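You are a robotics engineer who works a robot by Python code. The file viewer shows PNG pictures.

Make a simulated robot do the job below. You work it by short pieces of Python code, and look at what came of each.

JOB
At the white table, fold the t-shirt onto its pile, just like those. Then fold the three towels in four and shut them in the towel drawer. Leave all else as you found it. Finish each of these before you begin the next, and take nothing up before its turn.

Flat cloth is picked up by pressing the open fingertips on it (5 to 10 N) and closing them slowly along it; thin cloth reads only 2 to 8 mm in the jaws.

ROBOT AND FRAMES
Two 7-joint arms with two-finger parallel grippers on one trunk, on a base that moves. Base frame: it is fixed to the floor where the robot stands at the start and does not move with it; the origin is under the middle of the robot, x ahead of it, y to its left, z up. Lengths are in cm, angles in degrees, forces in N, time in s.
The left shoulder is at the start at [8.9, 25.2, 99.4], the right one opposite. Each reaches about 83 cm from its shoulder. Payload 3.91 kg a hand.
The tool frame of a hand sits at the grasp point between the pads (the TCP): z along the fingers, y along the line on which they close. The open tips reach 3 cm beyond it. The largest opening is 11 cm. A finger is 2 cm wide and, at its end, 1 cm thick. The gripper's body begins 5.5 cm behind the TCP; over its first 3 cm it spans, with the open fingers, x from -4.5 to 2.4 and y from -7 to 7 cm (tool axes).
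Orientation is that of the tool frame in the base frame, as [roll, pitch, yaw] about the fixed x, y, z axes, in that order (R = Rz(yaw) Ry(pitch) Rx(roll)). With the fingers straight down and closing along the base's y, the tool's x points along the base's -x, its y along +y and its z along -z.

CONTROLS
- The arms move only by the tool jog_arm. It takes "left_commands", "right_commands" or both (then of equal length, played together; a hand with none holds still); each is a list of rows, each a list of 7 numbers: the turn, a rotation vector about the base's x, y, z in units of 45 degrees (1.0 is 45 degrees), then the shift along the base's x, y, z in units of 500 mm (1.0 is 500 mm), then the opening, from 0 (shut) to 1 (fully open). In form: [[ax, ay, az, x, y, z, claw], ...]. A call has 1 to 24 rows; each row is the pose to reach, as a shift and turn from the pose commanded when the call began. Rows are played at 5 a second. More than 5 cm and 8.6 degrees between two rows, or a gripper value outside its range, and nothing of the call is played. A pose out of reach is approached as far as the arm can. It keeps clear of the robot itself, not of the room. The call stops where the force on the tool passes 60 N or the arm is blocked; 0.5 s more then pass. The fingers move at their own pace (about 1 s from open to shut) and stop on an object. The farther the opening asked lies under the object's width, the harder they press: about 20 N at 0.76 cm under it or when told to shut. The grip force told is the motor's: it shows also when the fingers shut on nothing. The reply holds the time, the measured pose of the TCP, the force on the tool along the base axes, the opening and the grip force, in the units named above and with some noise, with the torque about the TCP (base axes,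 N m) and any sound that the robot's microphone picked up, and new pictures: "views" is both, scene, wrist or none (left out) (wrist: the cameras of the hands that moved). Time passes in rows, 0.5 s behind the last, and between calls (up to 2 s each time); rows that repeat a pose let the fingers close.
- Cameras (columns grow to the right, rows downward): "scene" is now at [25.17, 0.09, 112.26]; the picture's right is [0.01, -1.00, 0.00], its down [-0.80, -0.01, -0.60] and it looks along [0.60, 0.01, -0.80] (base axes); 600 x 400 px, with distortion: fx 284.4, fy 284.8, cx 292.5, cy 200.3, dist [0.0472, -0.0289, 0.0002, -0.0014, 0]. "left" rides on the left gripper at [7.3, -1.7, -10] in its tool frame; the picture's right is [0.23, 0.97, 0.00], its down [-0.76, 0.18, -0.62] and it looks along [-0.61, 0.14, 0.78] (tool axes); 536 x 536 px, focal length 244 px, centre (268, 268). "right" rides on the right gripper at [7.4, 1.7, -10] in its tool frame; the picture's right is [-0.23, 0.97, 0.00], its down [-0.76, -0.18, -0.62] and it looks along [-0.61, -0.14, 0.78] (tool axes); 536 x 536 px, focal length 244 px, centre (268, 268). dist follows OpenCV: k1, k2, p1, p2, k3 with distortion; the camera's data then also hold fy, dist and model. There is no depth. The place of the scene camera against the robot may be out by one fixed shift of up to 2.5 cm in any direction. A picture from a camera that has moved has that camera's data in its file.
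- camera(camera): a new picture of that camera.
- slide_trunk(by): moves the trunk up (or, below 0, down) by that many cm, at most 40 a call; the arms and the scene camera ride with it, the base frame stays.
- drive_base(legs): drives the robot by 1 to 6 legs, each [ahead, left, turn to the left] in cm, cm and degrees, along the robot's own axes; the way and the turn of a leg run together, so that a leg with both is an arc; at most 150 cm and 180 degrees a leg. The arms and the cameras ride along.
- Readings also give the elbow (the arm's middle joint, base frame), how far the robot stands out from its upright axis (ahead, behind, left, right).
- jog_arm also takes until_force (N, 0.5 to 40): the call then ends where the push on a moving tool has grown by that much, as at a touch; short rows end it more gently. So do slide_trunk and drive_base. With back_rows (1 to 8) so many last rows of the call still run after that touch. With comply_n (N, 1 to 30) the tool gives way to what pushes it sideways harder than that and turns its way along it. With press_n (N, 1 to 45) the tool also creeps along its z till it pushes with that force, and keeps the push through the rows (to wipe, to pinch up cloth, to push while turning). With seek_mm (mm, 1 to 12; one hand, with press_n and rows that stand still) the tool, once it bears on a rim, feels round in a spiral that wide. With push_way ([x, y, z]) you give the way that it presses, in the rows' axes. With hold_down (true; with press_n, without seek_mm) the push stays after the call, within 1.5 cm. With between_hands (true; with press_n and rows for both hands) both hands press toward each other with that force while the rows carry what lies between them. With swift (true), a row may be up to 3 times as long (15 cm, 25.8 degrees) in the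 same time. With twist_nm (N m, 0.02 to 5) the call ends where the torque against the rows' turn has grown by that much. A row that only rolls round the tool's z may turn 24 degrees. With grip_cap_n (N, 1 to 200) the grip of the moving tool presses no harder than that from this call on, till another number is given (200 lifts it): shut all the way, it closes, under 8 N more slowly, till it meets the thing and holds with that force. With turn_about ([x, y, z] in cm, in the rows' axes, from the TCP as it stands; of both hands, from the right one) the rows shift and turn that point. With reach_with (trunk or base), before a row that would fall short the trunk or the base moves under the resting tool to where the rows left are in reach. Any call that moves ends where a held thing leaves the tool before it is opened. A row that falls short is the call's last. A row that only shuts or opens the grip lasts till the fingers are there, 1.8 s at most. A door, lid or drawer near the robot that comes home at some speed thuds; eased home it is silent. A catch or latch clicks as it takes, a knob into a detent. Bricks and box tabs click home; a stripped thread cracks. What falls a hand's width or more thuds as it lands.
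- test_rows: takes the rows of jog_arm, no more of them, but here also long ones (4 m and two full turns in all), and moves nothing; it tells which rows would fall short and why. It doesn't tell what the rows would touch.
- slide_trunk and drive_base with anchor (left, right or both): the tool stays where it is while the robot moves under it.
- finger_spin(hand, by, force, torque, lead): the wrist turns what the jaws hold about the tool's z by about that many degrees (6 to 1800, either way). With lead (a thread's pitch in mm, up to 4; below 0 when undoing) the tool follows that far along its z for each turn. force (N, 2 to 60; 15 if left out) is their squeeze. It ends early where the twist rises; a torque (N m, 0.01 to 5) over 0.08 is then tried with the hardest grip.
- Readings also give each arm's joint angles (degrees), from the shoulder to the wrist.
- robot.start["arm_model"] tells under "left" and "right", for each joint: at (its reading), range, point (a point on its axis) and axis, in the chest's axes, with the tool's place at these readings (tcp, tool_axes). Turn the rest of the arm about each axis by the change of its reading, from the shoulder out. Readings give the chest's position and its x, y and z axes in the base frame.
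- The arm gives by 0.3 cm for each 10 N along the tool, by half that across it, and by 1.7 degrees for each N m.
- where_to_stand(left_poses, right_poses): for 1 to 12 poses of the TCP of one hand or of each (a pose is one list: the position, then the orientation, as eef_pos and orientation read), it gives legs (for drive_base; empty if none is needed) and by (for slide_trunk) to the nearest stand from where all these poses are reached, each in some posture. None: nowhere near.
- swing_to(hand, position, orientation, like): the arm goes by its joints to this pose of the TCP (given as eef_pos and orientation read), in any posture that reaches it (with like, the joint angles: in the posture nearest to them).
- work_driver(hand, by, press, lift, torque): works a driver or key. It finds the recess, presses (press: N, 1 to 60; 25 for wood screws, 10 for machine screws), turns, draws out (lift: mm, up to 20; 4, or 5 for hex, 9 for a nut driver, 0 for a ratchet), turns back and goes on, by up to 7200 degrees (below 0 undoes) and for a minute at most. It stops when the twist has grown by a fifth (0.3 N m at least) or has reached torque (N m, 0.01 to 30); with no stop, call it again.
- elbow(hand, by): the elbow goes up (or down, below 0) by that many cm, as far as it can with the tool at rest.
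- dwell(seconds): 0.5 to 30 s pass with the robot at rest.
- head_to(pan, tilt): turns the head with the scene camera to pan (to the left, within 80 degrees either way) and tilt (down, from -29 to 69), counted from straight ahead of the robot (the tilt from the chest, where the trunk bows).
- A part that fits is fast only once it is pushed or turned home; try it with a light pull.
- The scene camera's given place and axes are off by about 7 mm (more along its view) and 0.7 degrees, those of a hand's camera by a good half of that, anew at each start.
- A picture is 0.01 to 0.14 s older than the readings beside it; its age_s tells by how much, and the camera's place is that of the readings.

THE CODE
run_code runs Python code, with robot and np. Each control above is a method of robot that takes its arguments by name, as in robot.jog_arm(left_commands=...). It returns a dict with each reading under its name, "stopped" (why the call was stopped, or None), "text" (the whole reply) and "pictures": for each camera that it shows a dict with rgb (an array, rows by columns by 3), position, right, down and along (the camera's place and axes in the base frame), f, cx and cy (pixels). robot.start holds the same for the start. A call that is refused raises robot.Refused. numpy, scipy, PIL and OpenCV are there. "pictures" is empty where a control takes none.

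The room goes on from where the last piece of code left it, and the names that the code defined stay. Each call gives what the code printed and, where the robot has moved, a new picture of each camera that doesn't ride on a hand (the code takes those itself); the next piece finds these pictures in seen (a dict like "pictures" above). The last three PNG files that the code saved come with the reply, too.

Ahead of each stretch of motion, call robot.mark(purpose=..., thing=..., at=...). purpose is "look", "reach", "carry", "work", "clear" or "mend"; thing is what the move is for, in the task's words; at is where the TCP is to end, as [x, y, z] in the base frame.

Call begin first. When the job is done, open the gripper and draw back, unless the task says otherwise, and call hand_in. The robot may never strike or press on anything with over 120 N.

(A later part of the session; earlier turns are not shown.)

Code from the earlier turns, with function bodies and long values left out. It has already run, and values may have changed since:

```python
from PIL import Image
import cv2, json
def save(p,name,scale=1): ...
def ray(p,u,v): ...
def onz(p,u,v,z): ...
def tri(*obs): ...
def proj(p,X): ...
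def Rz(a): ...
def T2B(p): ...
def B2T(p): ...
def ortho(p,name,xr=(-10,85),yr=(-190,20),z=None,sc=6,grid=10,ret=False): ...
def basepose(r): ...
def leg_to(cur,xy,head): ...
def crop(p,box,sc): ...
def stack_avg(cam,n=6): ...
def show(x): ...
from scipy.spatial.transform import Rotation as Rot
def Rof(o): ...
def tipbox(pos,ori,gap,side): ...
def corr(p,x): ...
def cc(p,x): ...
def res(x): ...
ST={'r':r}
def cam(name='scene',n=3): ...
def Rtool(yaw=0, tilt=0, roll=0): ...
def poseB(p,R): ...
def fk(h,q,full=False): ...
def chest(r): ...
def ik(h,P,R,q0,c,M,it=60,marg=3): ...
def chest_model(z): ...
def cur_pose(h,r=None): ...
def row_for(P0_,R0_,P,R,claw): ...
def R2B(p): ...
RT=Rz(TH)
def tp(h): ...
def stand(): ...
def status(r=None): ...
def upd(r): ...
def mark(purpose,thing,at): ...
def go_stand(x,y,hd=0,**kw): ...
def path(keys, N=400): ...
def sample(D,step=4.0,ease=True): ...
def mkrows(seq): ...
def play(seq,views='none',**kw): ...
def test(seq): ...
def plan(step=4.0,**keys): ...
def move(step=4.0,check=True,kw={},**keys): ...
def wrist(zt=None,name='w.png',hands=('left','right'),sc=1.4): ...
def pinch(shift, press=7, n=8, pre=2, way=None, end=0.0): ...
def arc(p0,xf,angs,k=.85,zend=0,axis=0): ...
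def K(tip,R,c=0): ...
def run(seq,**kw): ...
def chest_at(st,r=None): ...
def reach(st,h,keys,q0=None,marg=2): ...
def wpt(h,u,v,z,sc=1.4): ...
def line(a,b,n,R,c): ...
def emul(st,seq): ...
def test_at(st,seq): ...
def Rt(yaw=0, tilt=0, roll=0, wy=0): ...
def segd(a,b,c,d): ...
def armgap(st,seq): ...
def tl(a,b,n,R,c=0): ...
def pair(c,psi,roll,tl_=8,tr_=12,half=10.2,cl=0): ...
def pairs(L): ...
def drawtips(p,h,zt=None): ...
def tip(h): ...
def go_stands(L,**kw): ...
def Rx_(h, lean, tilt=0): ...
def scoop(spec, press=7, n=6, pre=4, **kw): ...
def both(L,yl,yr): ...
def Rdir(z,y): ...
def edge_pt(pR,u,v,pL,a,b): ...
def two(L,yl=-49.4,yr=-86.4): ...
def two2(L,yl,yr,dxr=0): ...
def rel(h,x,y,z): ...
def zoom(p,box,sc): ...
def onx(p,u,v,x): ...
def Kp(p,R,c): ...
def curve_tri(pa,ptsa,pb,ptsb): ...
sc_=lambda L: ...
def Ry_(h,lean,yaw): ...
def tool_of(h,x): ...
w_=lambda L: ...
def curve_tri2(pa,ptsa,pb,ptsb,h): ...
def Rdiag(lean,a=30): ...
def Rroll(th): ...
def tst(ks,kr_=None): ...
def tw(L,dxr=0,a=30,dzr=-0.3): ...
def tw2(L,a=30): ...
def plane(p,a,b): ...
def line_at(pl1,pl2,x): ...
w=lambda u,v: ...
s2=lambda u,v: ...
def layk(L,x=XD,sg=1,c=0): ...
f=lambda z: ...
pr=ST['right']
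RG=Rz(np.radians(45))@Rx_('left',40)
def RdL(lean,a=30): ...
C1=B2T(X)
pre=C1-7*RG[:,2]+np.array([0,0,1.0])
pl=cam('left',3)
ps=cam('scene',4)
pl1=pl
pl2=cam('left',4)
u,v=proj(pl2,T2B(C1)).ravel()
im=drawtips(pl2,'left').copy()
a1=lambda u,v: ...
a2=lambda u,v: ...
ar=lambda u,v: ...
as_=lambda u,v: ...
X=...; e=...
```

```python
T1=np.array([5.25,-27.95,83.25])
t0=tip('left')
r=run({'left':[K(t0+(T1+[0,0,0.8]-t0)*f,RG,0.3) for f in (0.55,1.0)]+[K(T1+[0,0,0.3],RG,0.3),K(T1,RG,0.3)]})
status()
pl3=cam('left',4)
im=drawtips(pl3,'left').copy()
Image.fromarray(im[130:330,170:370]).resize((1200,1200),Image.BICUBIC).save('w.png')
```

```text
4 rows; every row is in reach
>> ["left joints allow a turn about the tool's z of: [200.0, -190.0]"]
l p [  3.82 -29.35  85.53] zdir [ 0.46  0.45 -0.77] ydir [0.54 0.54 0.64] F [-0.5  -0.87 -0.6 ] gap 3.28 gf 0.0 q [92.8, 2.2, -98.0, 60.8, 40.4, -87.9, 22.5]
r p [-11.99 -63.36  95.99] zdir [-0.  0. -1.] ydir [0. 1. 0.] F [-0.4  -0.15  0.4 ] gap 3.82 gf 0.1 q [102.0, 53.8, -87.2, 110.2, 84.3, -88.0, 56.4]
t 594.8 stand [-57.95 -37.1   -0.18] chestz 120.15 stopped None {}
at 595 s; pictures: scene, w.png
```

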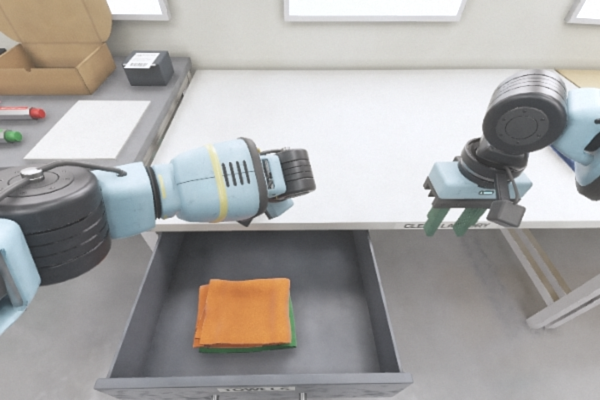

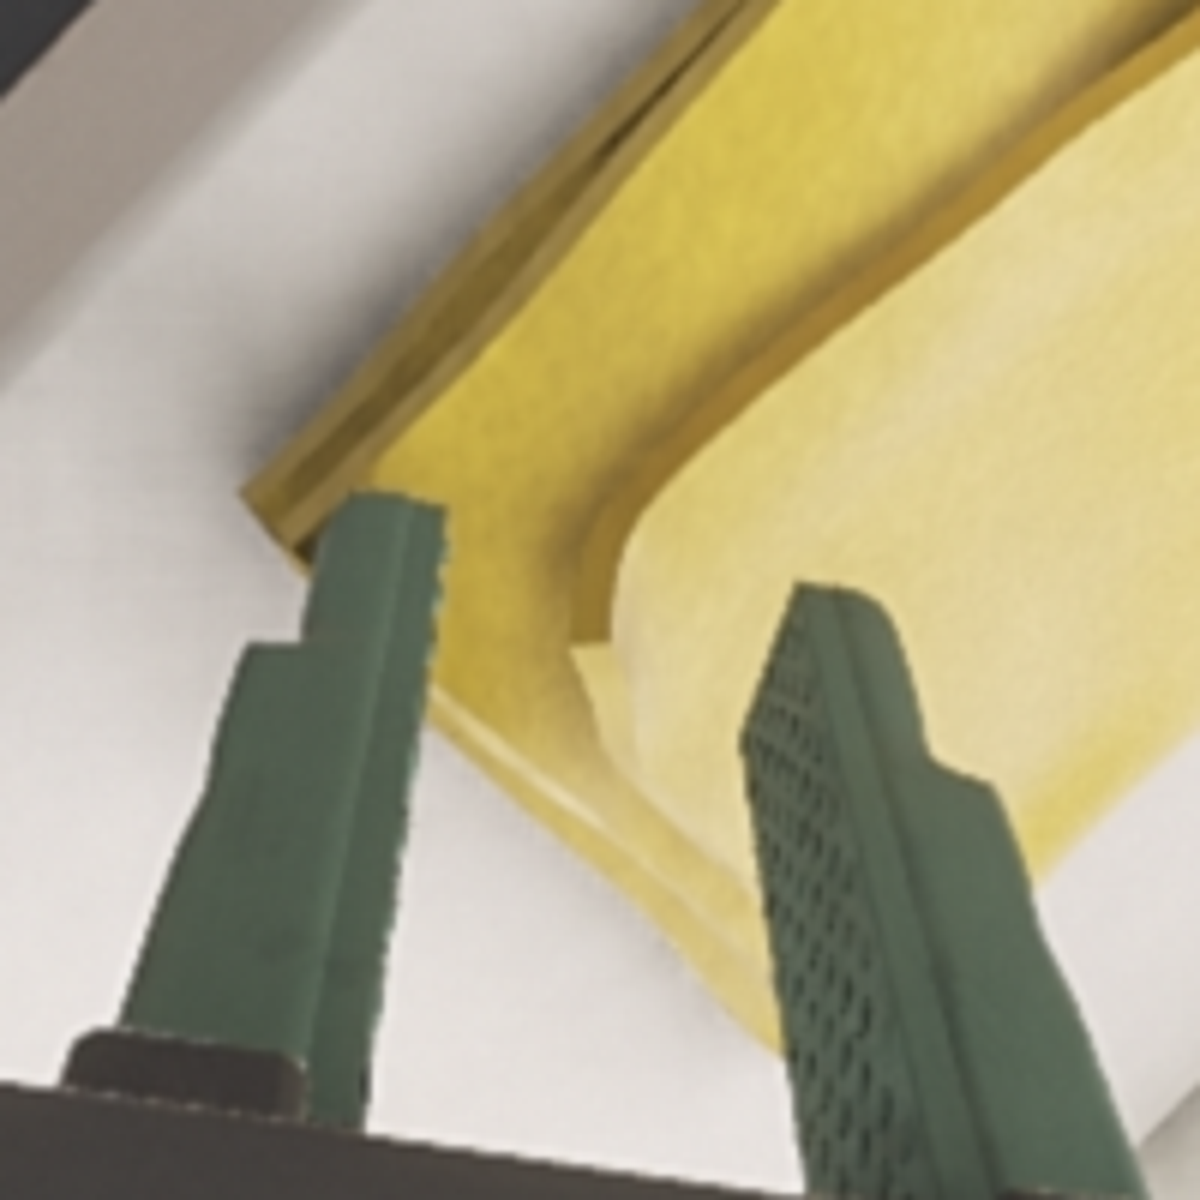

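```python
a3=lambda u,v:(170+u/6-.5,130+v/6-.5)
for nm,p1,p2,p3 in [('tip under',(550,343),(634,607),(568,647)),('tip top',(568,341),(668,603),(610,644)),('L3',(398,273),(365,487),(238,492))]:
    X,e=tri((pl1,*a1(*p1)),(pl2,*a2(*p2)),(pl3,*a3(*p3)));X=B2T(X);print(nm,np.round(X,2),np.round(e,2),np.round(tool_of('left',X),2))
    X,e=tri((pl2,*a2(*p2)),(pl3,*a3(*p3)));X=B2T(X);print(nm,np.round(X,2),np.round(e,2),np.round(tool_of('left',X),2))
P,R=tp('left');g=3.28
for s in(-1,1):
    for a in(-1,1):
        q=P+R@np.array([a,s*g/2,3]);uv=proj(pl3,T2B(q)).ravel();print(s,a,np.round(q,2),np.round((uv+.5-[170,130])*6))
```

```text
tip under [  4.61 -28.27  83.17] [0.01 0.03 0.02] [ 0.21 -0.5   2.65]
tip under [  4.46 -28.3   83.28] [0.02 0.02] [ 0.3  -0.53  2.49]
tip top [  4.7  -27.98  83.43] [0.01 0.03 0.03] [ 0.35 -0.13  2.63]
tip top [  4.5  -28.02  83.57] [0.03 0.03] [ 0.47 -0.17  2.41]
L3 [  2.92 -29.38  80.34] [0.01 0.05 0.06] [ 0.62 -3.84  3.55]
L3 [  2.98 -29.38  80.27] [0.06 0.06] [ 0.58 -3.85  3.64]
-1 -1 [  5.   -29.59  82.18] [435. 706.]
-1 1 [  3.59 -28.17  82.17] [468. 534.]
1 -1 [  6.79 -27.81  84.28] [740. 763.]
1 1 [  5.38 -26.39  84.28] [798. 601.]
at 595 s; pictures: none, as the robot has not moved
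```

```python
t0=tip('left');b=np.array([1,1,0])/np.sqrt(2);sx=RG[:,0]*0.15
seq={'left':[K(t0+sx+b*0.7+[0,0,-0.1],RG,0.3),K(t0+sx+b*1.4+[0,0,-0.15],RG,0.3),K(t0+sx+b*1.9+[0,0,-0.2],RG,0.27),K(t0+sx+b*1.9+[0,0,-0.3],RG,0.22)]}
r=run(seq);status()
pl3=cam('left',3)
Image.fromarray(pl3['rgb'][130:330,170:370]).resize((1200,1200),Image.BICUBIC).save('w.png')
```

```text
4 rows; every row is in reach
>> ["left joints allow a turn about the tool's z of: [200.0, -190.0]"]
l p [  5.16 -27.94  85.29] zdir [ 0.45  0.46 -0.76] ydir [0.54 0.54 0.65] F [-1.3  -1.17 -0.2 ] gap 2.45 gf 0.2 q [92.7, 2.4, -97.8, 57.5, 40.3, -86.1, 20.4]
r p [-11.99 -63.36  95.99] zdir [-0.  0. -1.] ydir [0. 1. 0.] F [-0.4  -0.15  0.3 ] gap 3.82 gf 0.0 q [102.0, 53.8, -87.2, 110.2, 84.3, -88.0, 56.4]
t 595.7 stand [-57.95 -37.1   -0.18] chestz 120.15 stopped None {}
at 596 s; pictures: scene, w.png
```

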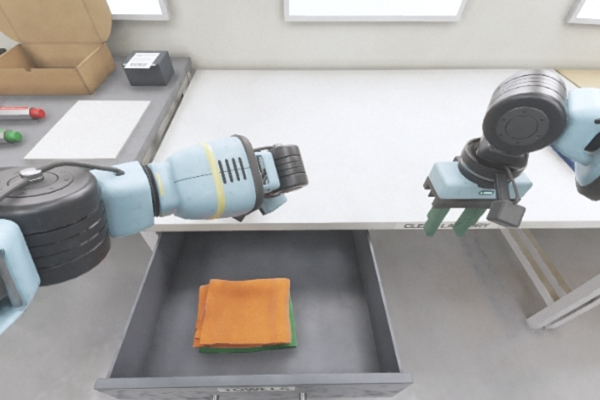

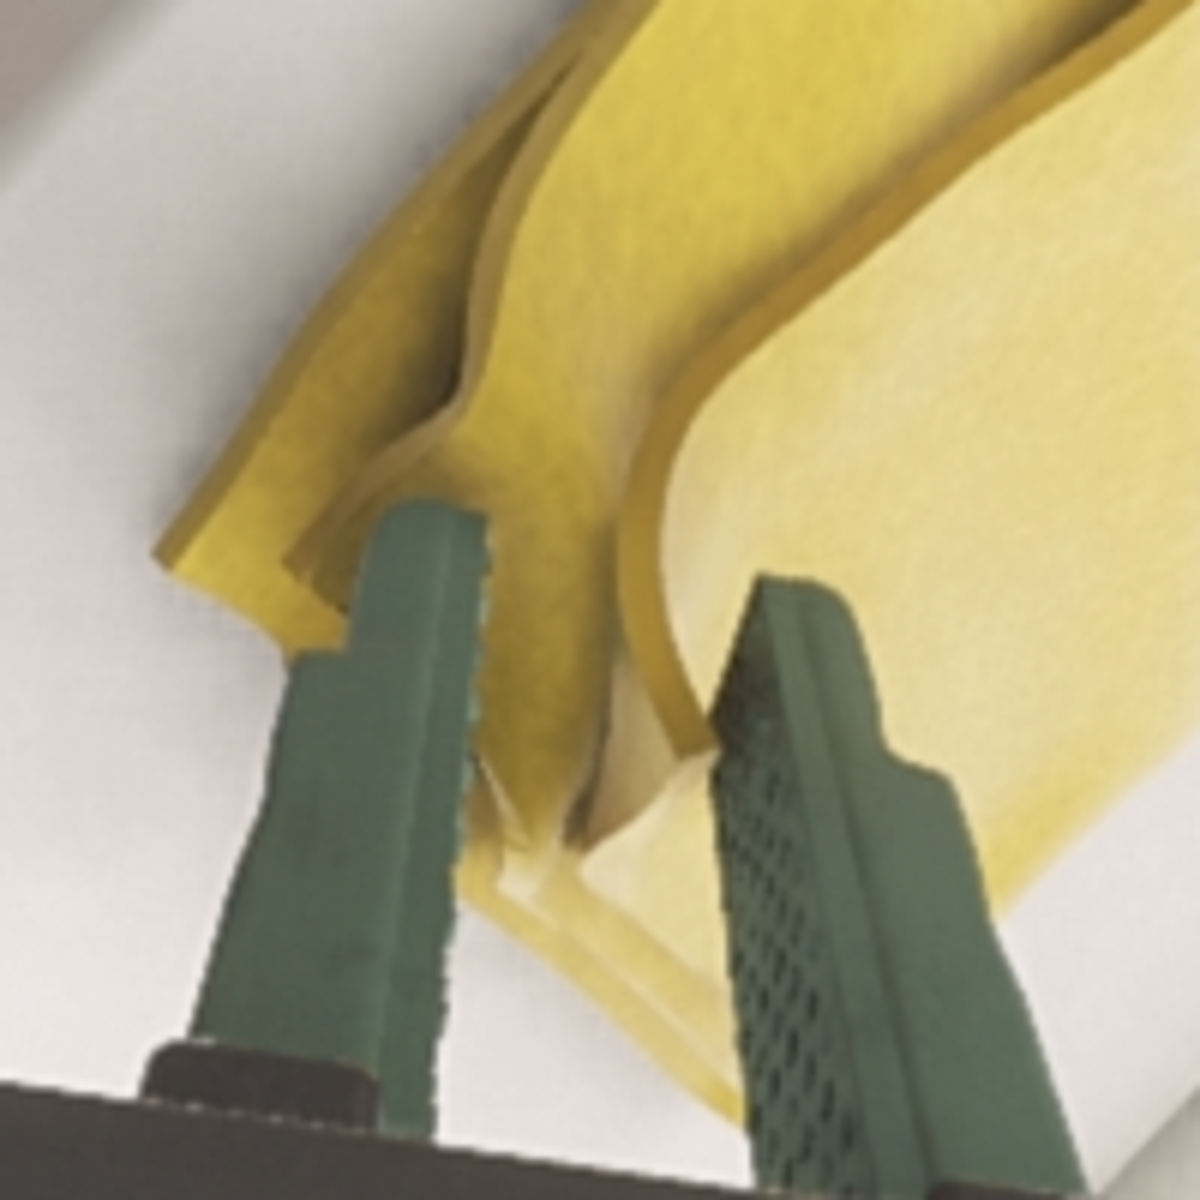

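```python
P,R=tp('left')
def ontool(p,u,v,h,ax,val):
    P,R=tp(h);o,d=ray(p,u,v);o=R.T@(B2T(o)-P);d=R.T@(RT.T@d);return o+d*(val-o[ax])/d[ax]
for nm,pt in [('tip',(697,755)),('edge mid',(640,540)),('valley',(605,700)),('right edge bottom',(575,850)),('L2 r',(535,845))]:
    print(nm,[np.round(ontool(pl3,*a3(*pt),'left',0,x),2) for x in(1,0,-1)])
pr2=cam('right',4);u,v=proj(pr2,T2B(tip('left'))).ravel();print(u,v)
u0,v0=int(min(536-80,u-40)),int(v-40);print(u0,v0)
Image.fromarray(zoom(pr2,(u0,v0,u0+80,v0+80),12)).save('w.png')
```

```text
tip [array([1.  , 0.42, 0.05]), array([0.  , 0.78, 1.53]), array([-1.  ,  1.15,  3.01])]
edge mid [array([1.  , 0.04, 3.63]), array([-0.  ,  0.35,  5.66]), array([-1.  ,  0.65,  7.68])]
valley [array([ 1.  , -0.34,  0.61]), array([ 0.  , -0.1 ,  2.17]), array([-1.  ,  0.15,  3.73])]
right edge bottom [array([ 1.  , -0.58, -1.44]), array([ 0.  , -0.37, -0.19]), array([-1.  , -0.16,  1.06])]
L2 r [array([ 1.  , -0.88, -1.46]), array([ 0.  , -0.71, -0.21]), array([-1.  , -0.55,  1.03])]
596.1269215576228 258.1027930436608
456 218
at 596 s; pictures: w.png
```

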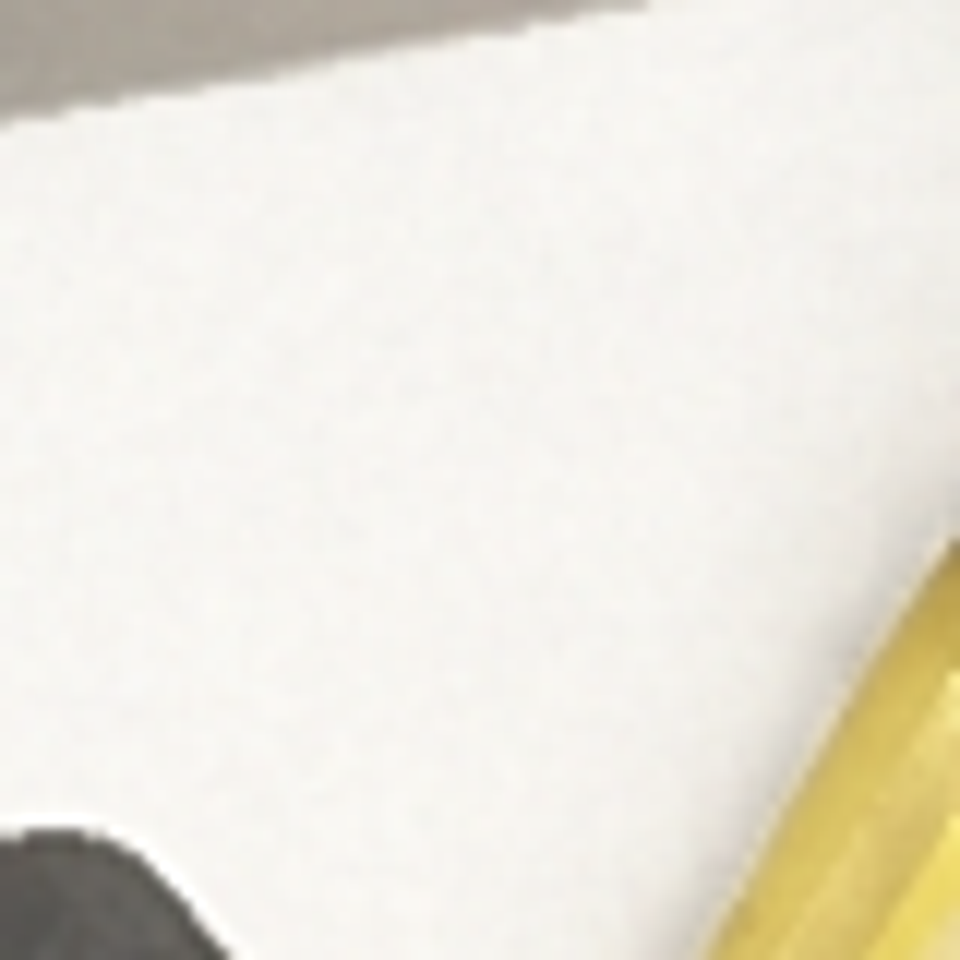

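```python
t0=tip('left');zd=RG[:,2];yd=RG[:,1]
seq={'left':[K(t0-0.3*zd+0.1*yd,RG,0.2),K(t0-0.45*zd+0.25*yd,RG,0.13),K(t0-0.45*zd+0.3*yd,RG,0.07)]}
r=run(seq);status()
pl4=cam('left',3)
Image.fromarray(pl4['rgb'][130:330,170:370]).resize((1000,1000),Image.BICUBIC).save('w.png')
```

```text
3 rows; every row is in reach
>> ["left joints allow a turn about the tool's z of: [200.0, -190.0]"]
l p [  5.06 -27.95  85.77] zdir [ 0.46  0.45 -0.77] ydir [0.54 0.54 0.64] F [-0.73 -0.88 -0.6 ] gap 0.72 gf 0.0 q [93.1, 3.2, -97.4, 59.2, 40.4, -86.3, 20.3]
r p [-11.99 -63.36  95.99] zdir [-0.  0. -1.] ydir [0. 1. 0.] F [-0.36 -0.06  0.2 ] gap 3.82 gf 0.1 q [102.0, 53.8, -87.2, 110.2, 84.3, -88.0, 56.4]
t 596.9 stand [-57.95 -37.1   -0.18] chestz 120.15 stopped None {}
at 597 s; pictures: scene, w.png
```

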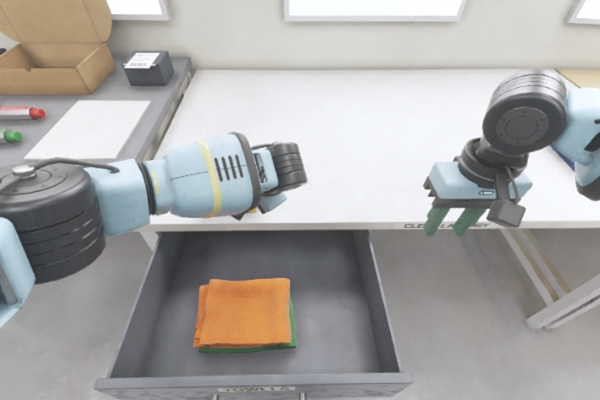

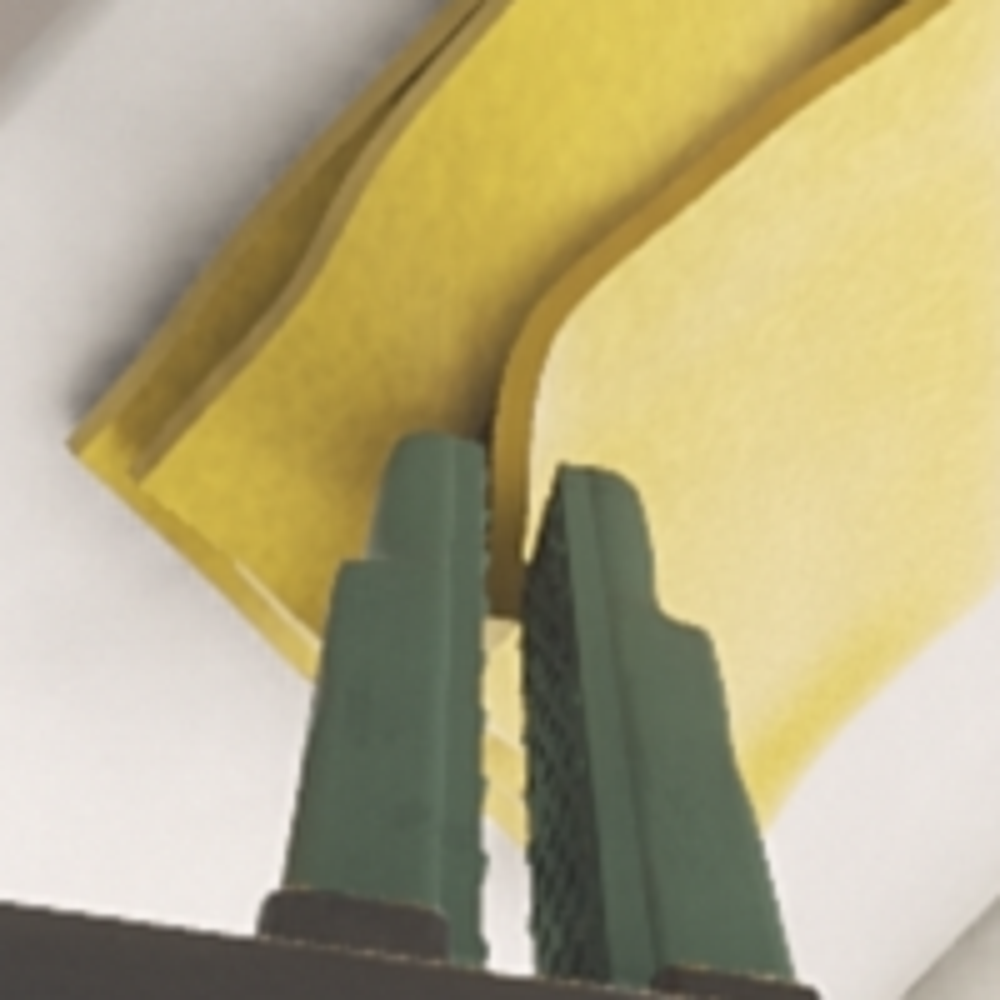

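```python
a4=lambda u,v:(170+u/5-.5,130+v/5-.5)
print([np.round(ontool(pl4,*a4(500,618),'left',1,y),2) for y in(-.2,0,.2)],[np.round(ontool(pl4,*a4(500,618),'left',0,y),2) for y in(.6,.3,0)])
t0=tip('left')
seq={'left':[K(t0+0.4*zd,RG,0.07),K(t0+0.7*zd,RG,0.07),K(t0+0.7*zd,RG,0)]}
r=run(seq);status()
pl4=cam('left',3)
Image.fromarray(pl4['rgb'][130:330,170:370]).resize((1000,1000),Image.BICUBIC).save('w.png')
```

```text
[array([ 0.33, -0.2 ,  0.96]), array([-0.51,  0.  ,  2.19]), array([-1.35,  0.2 ,  3.42])] [array([ 0.6 , -0.26,  0.56]), array([ 0.3 , -0.19,  1.  ]), array([ 0.  , -0.12,  1.45])]
3 rows; every row is in reach
>> ["left joints allow a turn about the tool's z of: [200.0, -190.0]"]
l p [  5.41 -27.63  85.25] zdir [ 0.45  0.46 -0.77] ydir [0.54 0.55 0.64] F [-0.5  -0.87  0.  ] gap 0.29 gf 16.3 q [92.6, 2.8, -97.4, 57.3, 40.2, -85.4, 20.0]
r p [-11.99 -63.36  95.99] zdir [-0.  0. -1.] ydir [0. 1. 0.] F [-0.4  -0.15  0.2 ] gap 3.82 gf 0.1 q [102.0, 53.8, -87.2, 110.2, 84.3, -88.0, 56.4]
t 598.1 stand [-57.95 -37.1   -0.18] chestz 120.15 stopped None {}
at 598 s; pictures: scene, w.png
```

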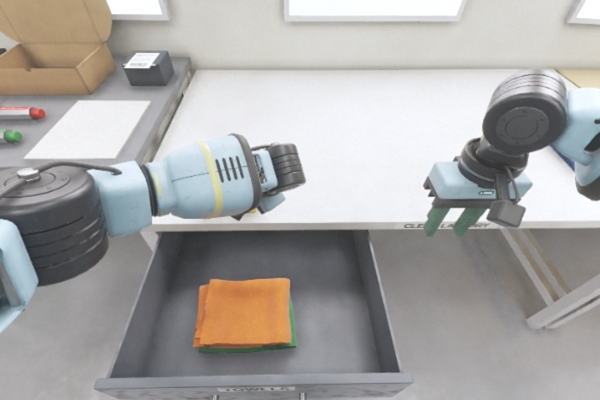

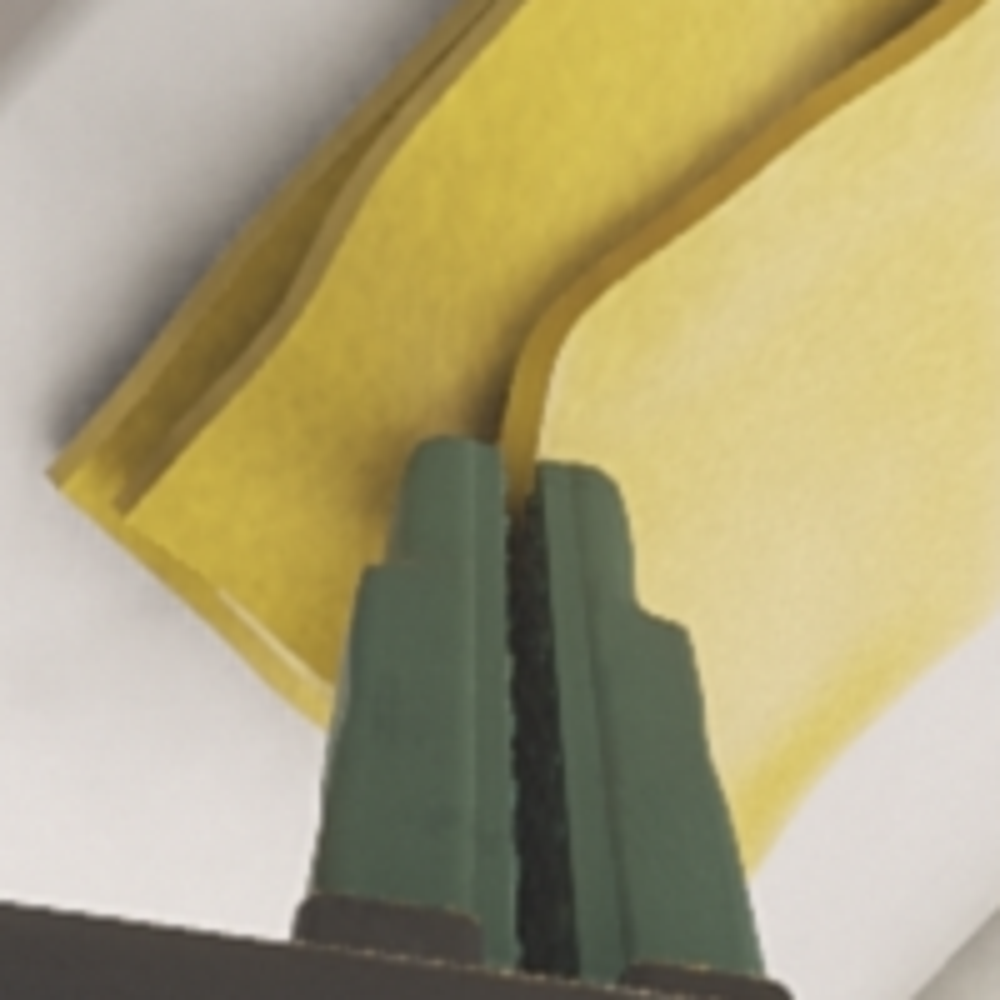

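```python
RL=lambda yaw,lean:Rz(np.radians(yaw))@Rx_('left',lean)
ks=[K([8.5,-25.5,91],RL(42,38),0),K([11,-25,104],RL(30,35),0),K([10,-25,119],RL(12,35),0),K([5,-26,134],RL(0,40),0)]
seq=plan(3.5,left=ks);t=test(seq)
print(reach(stand(),'left',ks))
if 'every row' in t:
    mark('work','yellow towel: lift and let it fall open',[5,-26,134])
    r=play(seq);status()
    upd(robot.head_to(pan=0,tilt=25)) if False else None
    save(cam('scene',2),'s.png',2)
    wrist(None,'w.png',('left',),sc=1.5)
```

```text
17 rows; every row is in reach
[(array([100.,   7., -93.,  64.,  45., -89.,  13.]), 0.0), (array([111.,  12., -87.,  67.,  55., -90.,  -6.]), 0.0), (array([123.,  16., -80.,  69.,  65., -92., -28.]), 0.0), (array([136.,  17., -73.,  70.,  72., -97., -41.]), 0.0)]
>> ["left joints allow a turn about the tool's z of: [130.0, -220.0]"]
l p [  3.   -26.04 136.36] zdir [ 0.65 -0.   -0.76] ydir [ 0.76 -0.    0.65] F [-0.87 -0.71 -0.3 ] gap 0.29 gf 16.3 q [135.9, 17.6, -72.8, 70.4, 72.6, -96.8, -40.4]
r p [-12.01 -63.37  95.97] zdir [-0.01  0.   -1.  ] ydir [0. 1. 0.] F [-0.26 -0.1   0.2 ] gap 3.82 gf 0.0 q [101.8, 53.8, -87.4, 110.1, 84.2, -87.9, 56.3]
t 601.9 stand [-57.95 -37.1   -0.18] chestz 120.21 stopped None {}
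at 603 s; pictures: scene, s.png, w.png
```

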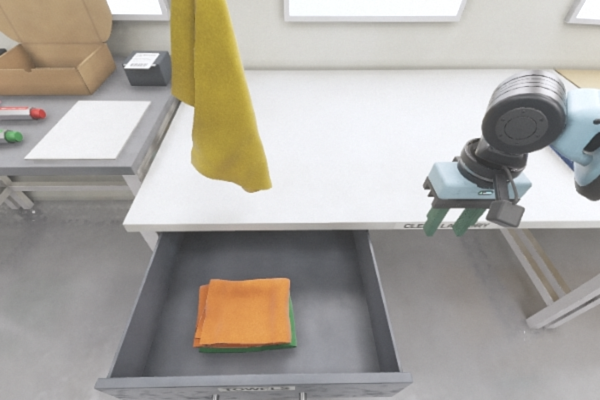

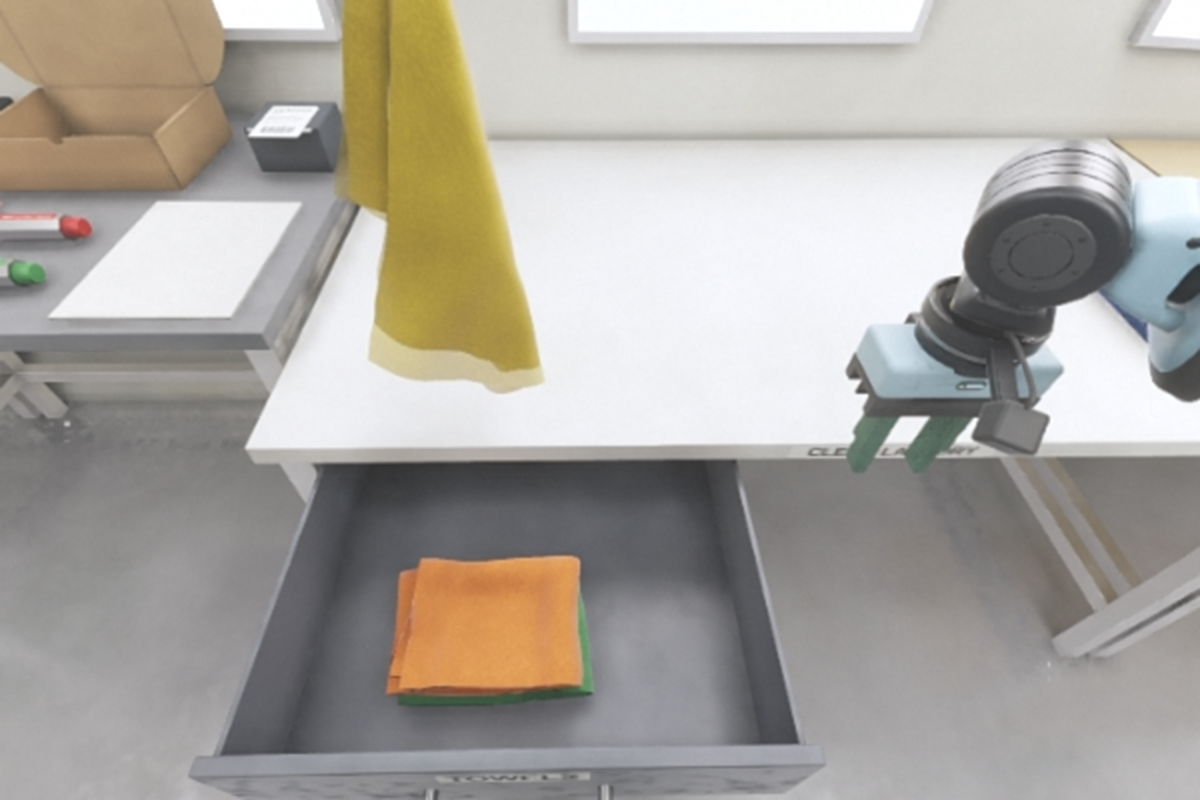

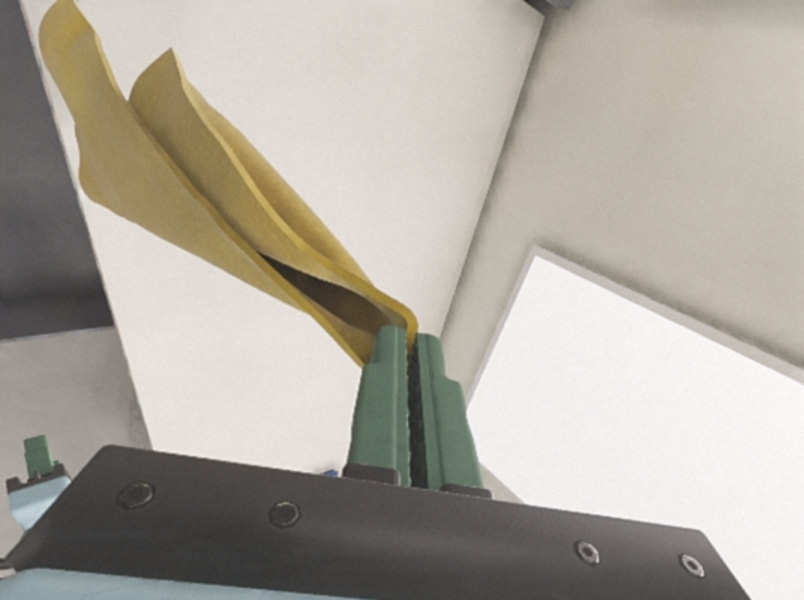

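```python
s=stand();rel_=lambda x,y,z:np.array([s[0]+x,s[1]+y,z])
kl=[K(rel_(54,9,136),RL(0,22),0),K(rel_(47,7,137),RL(0,3),0)]
kr=[K(rel_(46,-25,97),Rt(40,0,0)if False else Rot.from_euler('x',30,degrees=True).as_matrix()@Rt(45,0,0),0.33),K(rel_(46,-21,101),Rroll(70),0.33)]
seq=plan(4,left=kl,right=kr);t=test(seq)
print(reach(stand(),'left',kl),reach(stand(),'right',kr))
print(np.round(Rroll(90),2))
```

```text
16 rows; every row is in reach
[(array([ 142.,   13.,  -71.,   64.,   90., -113.,  -37.]), 0.0), (array([ 159.,    8., -100.,   54.,  130., -113.,  -40.]), 0.0)] [(array([ 96.,  65., -78., 107., 107., -71.,  -7.]), 0.0), (array([ 75.,  67., -64., 100., 145., -60., -83.]), 0.0)]
[[-0. -1.  0.]
 [-0.  0.  1.]
 [-1.  0. -0.]]
at 606 s; pictures: scene
```

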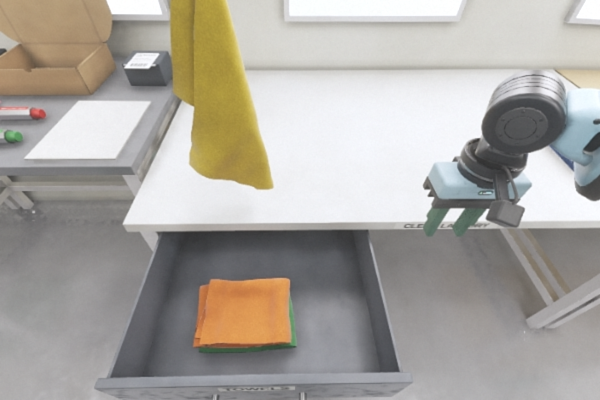

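```python
kl=[K(rel_(54,9,136),RdL(20,15),0),K(rel_(47,7,137),RdL(0,30),0)]
kr=[K(rel_(46,-26,97),Rot.from_euler('x',25,degrees=True).as_matrix()@Rt(45,0,0),0.33),K(rel_(46,-24,101),Rroll(55),0.33)]
seq=plan(4,left=kl,right=kr);t=test(seq)
print(reach(stand(),'left',kl),reach(stand(),'right',kr))
if 'every row' in t:
    mark('carry','yellow towel to the free part of the table',[15,-81,137])
    r=play(seq)
    go_stands([(-58,-85,0),(-34,-88,0)]);status()
    upd(robot.head_to(pan=0,tilt=28))
    ps=cam('scene',3);save(ps,'s.png',2)
    ims=[]
    for h in ('left','right'):
        q=cam(h,2);ST[h]=q;ims.append(q['rgb'][:400])
    Image.fromarray(np.hstack(ims)).resize((1500,560),Image.BICUBIC).save('w.png')
```

```text
15 rows; every row is in reach
[(array([ 136.,   18.,  -62.,   67.,   94., -108.,  -37.]), 0.0), (array([ 132.,   19.,  -52.,   68.,  112., -111.,  -21.]), 0.0)] [(array([ 98.,  65., -79., 108., 104., -75.,  -5.]), 0.0), (array([ 85.,  69., -69., 102., 132., -65., -72.]), 0.0)]
>> ["left joints allow a turn about the tool's z of: [150.0, -220.0]", "right joints allow a turn about the tool's z of: [250.0, -110.0]"]
l p [ 13.47 -77.77 139.56] zdir [-0.01 -0.5  -0.87] ydir [ 1.   -0.01 -0.  ] F [-0.98 -0.22  0.2 ] gap 0.29 gf 16.9 q [138.0, 22.4, -65.2, 67.9, 121.7, -104.8, -25.2]
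r p [  12.28 -112.66  102.72] zdir [ 0.01  0.82 -0.57] ydir [-1.    0.01 -0.  ] F [ 1.17 -0.09  1.  ] gap 3.82 gf 0.0 q [84.2, 69.2, -67.4, 102.1, 131.6, -64.8, -71.2]
t 619.2 stand [-33.11 -86.04  -0.38] chestz 120.15 stopped None {}
at 624 s; pictures: scene, s.png, w.png
```

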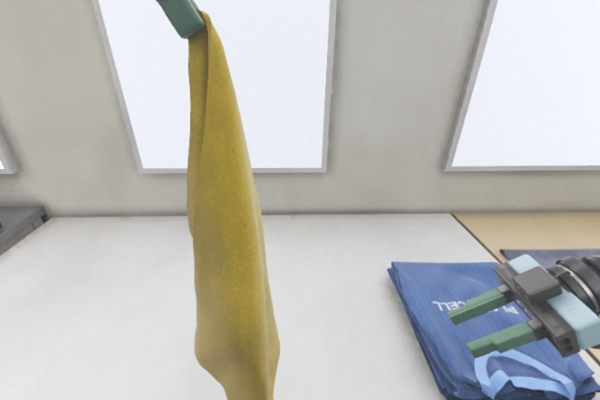

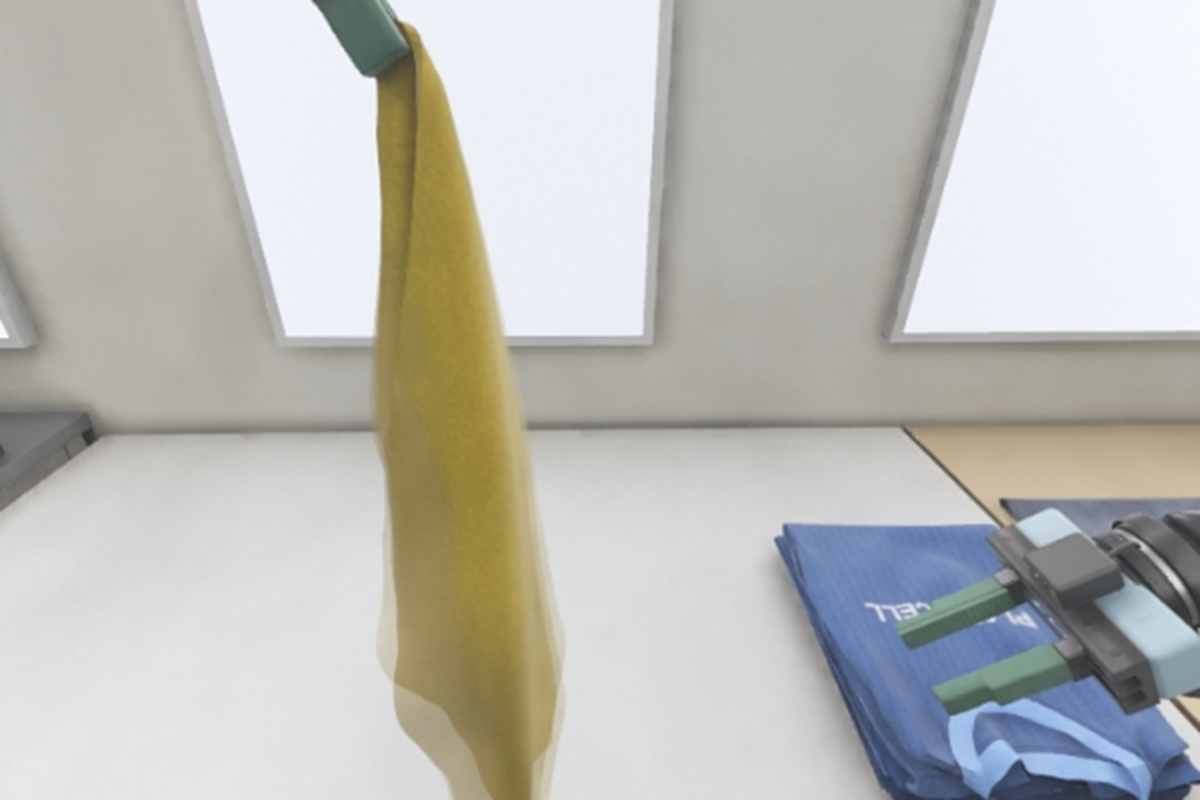

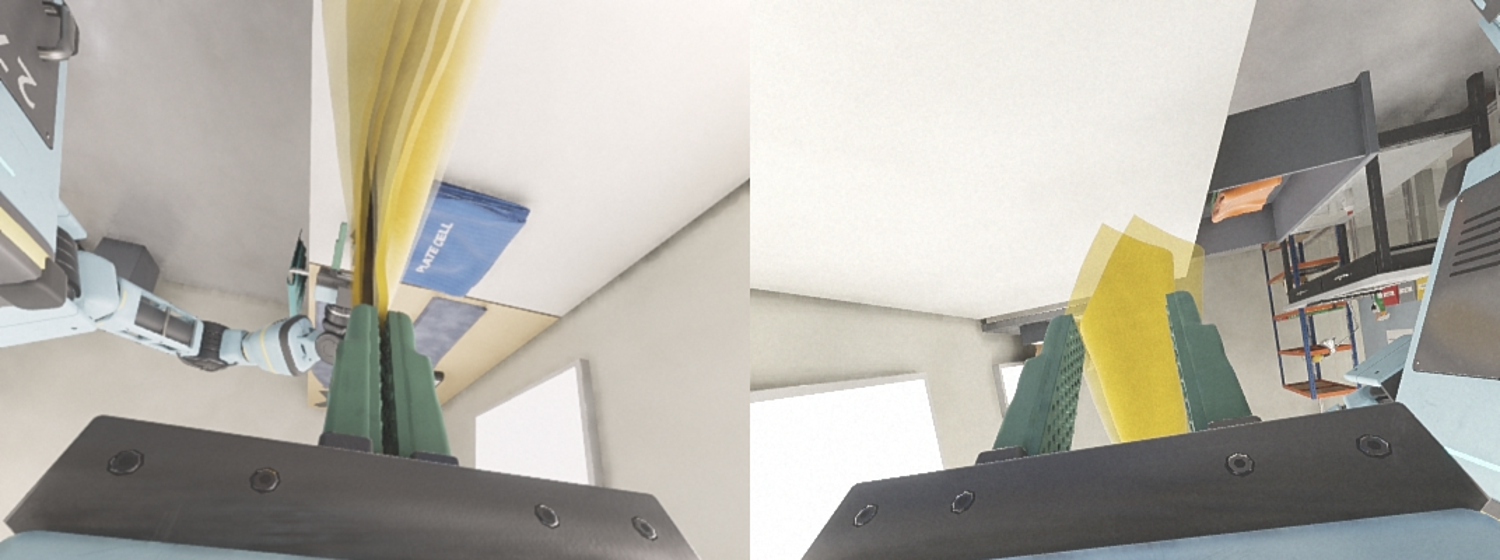

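```python
mark('look','yellow towel: its long-edge corner',tip('right'))
upd(robot.head_to(pan=0,tilt=42))
upd(robot.dwell(seconds=3))
ps=cam('scene',1);pr=cam('right',1);pl=cam('left',1)
save(ps,'s.png',2)
Image.fromarray(np.hstack([pl['rgb'][:400],pr['rgb'][:400]])).resize((1500,560),Image.BICUBIC).save('w.png')
```

```text
at 630 s; pictures: scene, s.png, w.png
```

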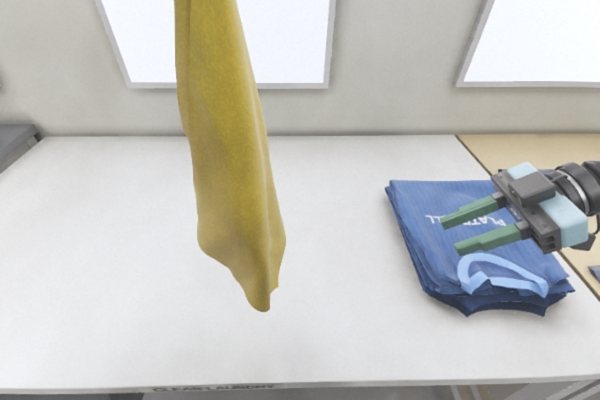

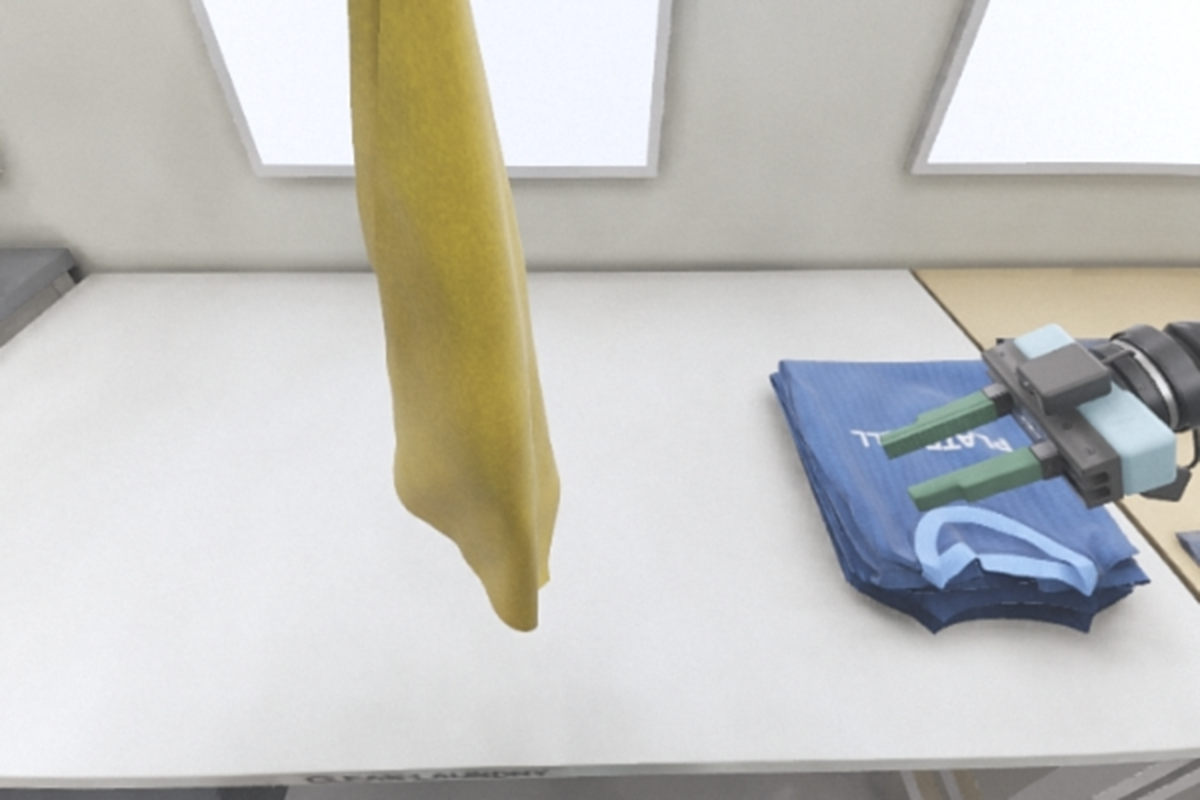

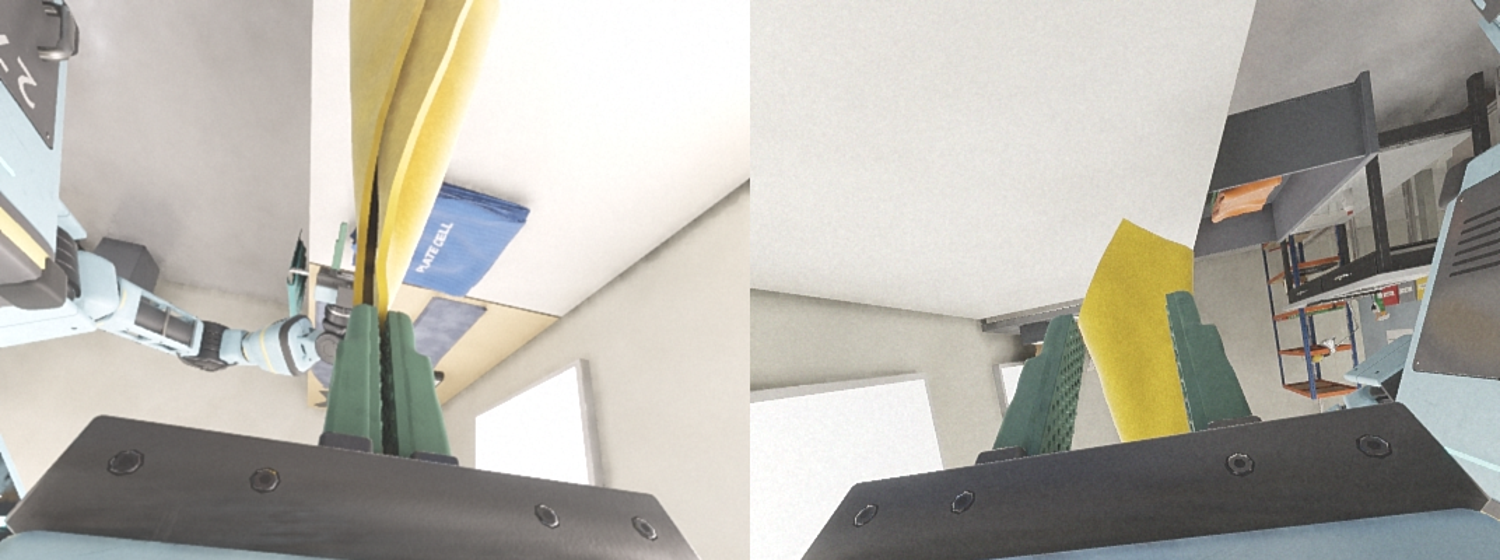

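```python
s=stand();print(s)
def Rl(yaw,lean,a=0): return Rot.from_euler('y',-lean,degrees=True).as_matrix()@Rot.from_euler('x',-a,degrees=True).as_matrix()@Rz(np.radians(yaw))@Rx_('left',0)
for end in [(180,20,0),(200,20,0),(215,20,10),(230,15,10)]:
    kl=[K(rel_(49,7,137),Rl(end[0]*.33,8,20),0),K(rel_(51,7,137),Rl(end[0]*.66,15,10),0),K(rel_(53,7,137),Rl(*end),0)]
    print(end,reach(stand(),'left',kl))
print([j['range'] for j in robot.start['arm_model']['left']['joints']] if 'joints' in robot.start['arm_model']['left'] else robot.start['arm_model']['left'].keys())
```

```text
[-33.1  -86.04  -0.38]
(180, 20, 0) [(array([ 146.,   20.,  -78.,   64.,  119., -104.,   26.]), 0.0), (array([ 153.,   15.,  -89.,   62.,  117., -102.,   81.]), 0.0), (array([ 158.,    9., -100.,   58.,  116., -100.,  138.]), 0.0)]
(200, 20, 0) [(array([ 147.,   20.,  -78.,   64.,  120., -103.,   33.]), 0.0), (array([ 154.,   16.,  -91.,   62.,  118., -101.,   94.]), 0.0), (array([ 159.,    9., -103.,   58.,  118.,  -99.,  158.]), 0.0)]
(215, 20, 10) [(array([ 147.,   20.,  -79.,   64.,  120., -103.,   38.]), 0.0), (array([ 155.,   15.,  -92.,   62.,  119., -100.,  103.]), 0.0), (array([ 163.,   14., -110.,   63.,  130.,  -88.,  170.]), 0.0)]
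(230, 15, 10) [(array([ 147.,   20.,  -80.,   64.,  121., -103.,   42.]), 0.0), (array([ 155.,   15.,  -94.,   62.,  120., -100.,  113.]), 0.0), (array([ 168.,    4., -133.,   49.,  155.,  -91.,  170.]), 1.1)]
dict_keys(['at', 'range', 'point', 'axis', 'slides', 'tcp', 'tool_axes'])
at 630 s; pictures: none, as the robot has not moved
```

```python
mark('work','yellow towel: turn its long-edge corner toward the right hand',rel_(53,7,137))
N=36
def ez(u): return u*u*(3-2*u)
sq=[K(rel_(47+6*f,7,137),Rl(200*f,20*f,30*(1-f)),0) for f in [0.5*ez(u)+0.5*u for u in np.arange(1,N+1)/N]]
print(max(np.degrees(Rot.from_matrix(a[1]@b[1].T).magnitude()) for a,b in zip(sq[1:],sq[:-1])))
r=run({'left':sq[:18]})
if r and not r['stopped']: r=run({'left':sq[18:]})
upd(robot.dwell(seconds=3));status()
ps=cam('scene',1);pr=cam('right',1);pl=cam('left',1)
save(ps,'s.png',2)
Image.fromarray(np.hstack([pl['rgb'][:400],pr['rgb'][:400]])).resize((1500,560),Image.BICUBIC).save('w.png')
```

```text
6.879000121270606
18 rows; every row is in reach
>> ["left joints allow a turn about the tool's z of: [240.0, -120.0]"]
18 rows; every row is in reach
>> ["left joints allow a turn about the tool's z of: [330.0, -20.0]"]
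l p [ 18.9  -79.07 139.86] zdir [ 0.34  0.   -0.94] ydir [-0.88 -0.34 -0.32] F [-0.73 -0.66 -0.5 ] gap 0.29 gf 16.9 q [159.4, 9.1, -102.6, 57.5, 118.1, -99.3, 157.6]
r p [  12.33 -112.68  102.7 ] zdir [ 0.01  0.82 -0.57] ydir [-1.    0.01 -0.  ] F [ 1.31 -0.26  0.8 ] gap 3.82 gf 0.1 q [84.3, 69.2, -67.4, 102.1, 131.6, -64.8, -71.1]
t 642.0 stand [-33.1  -86.04  -0.38] chestz 120.11 stopped None {}
at 642 s; pictures: scene, s.png, w.png
```

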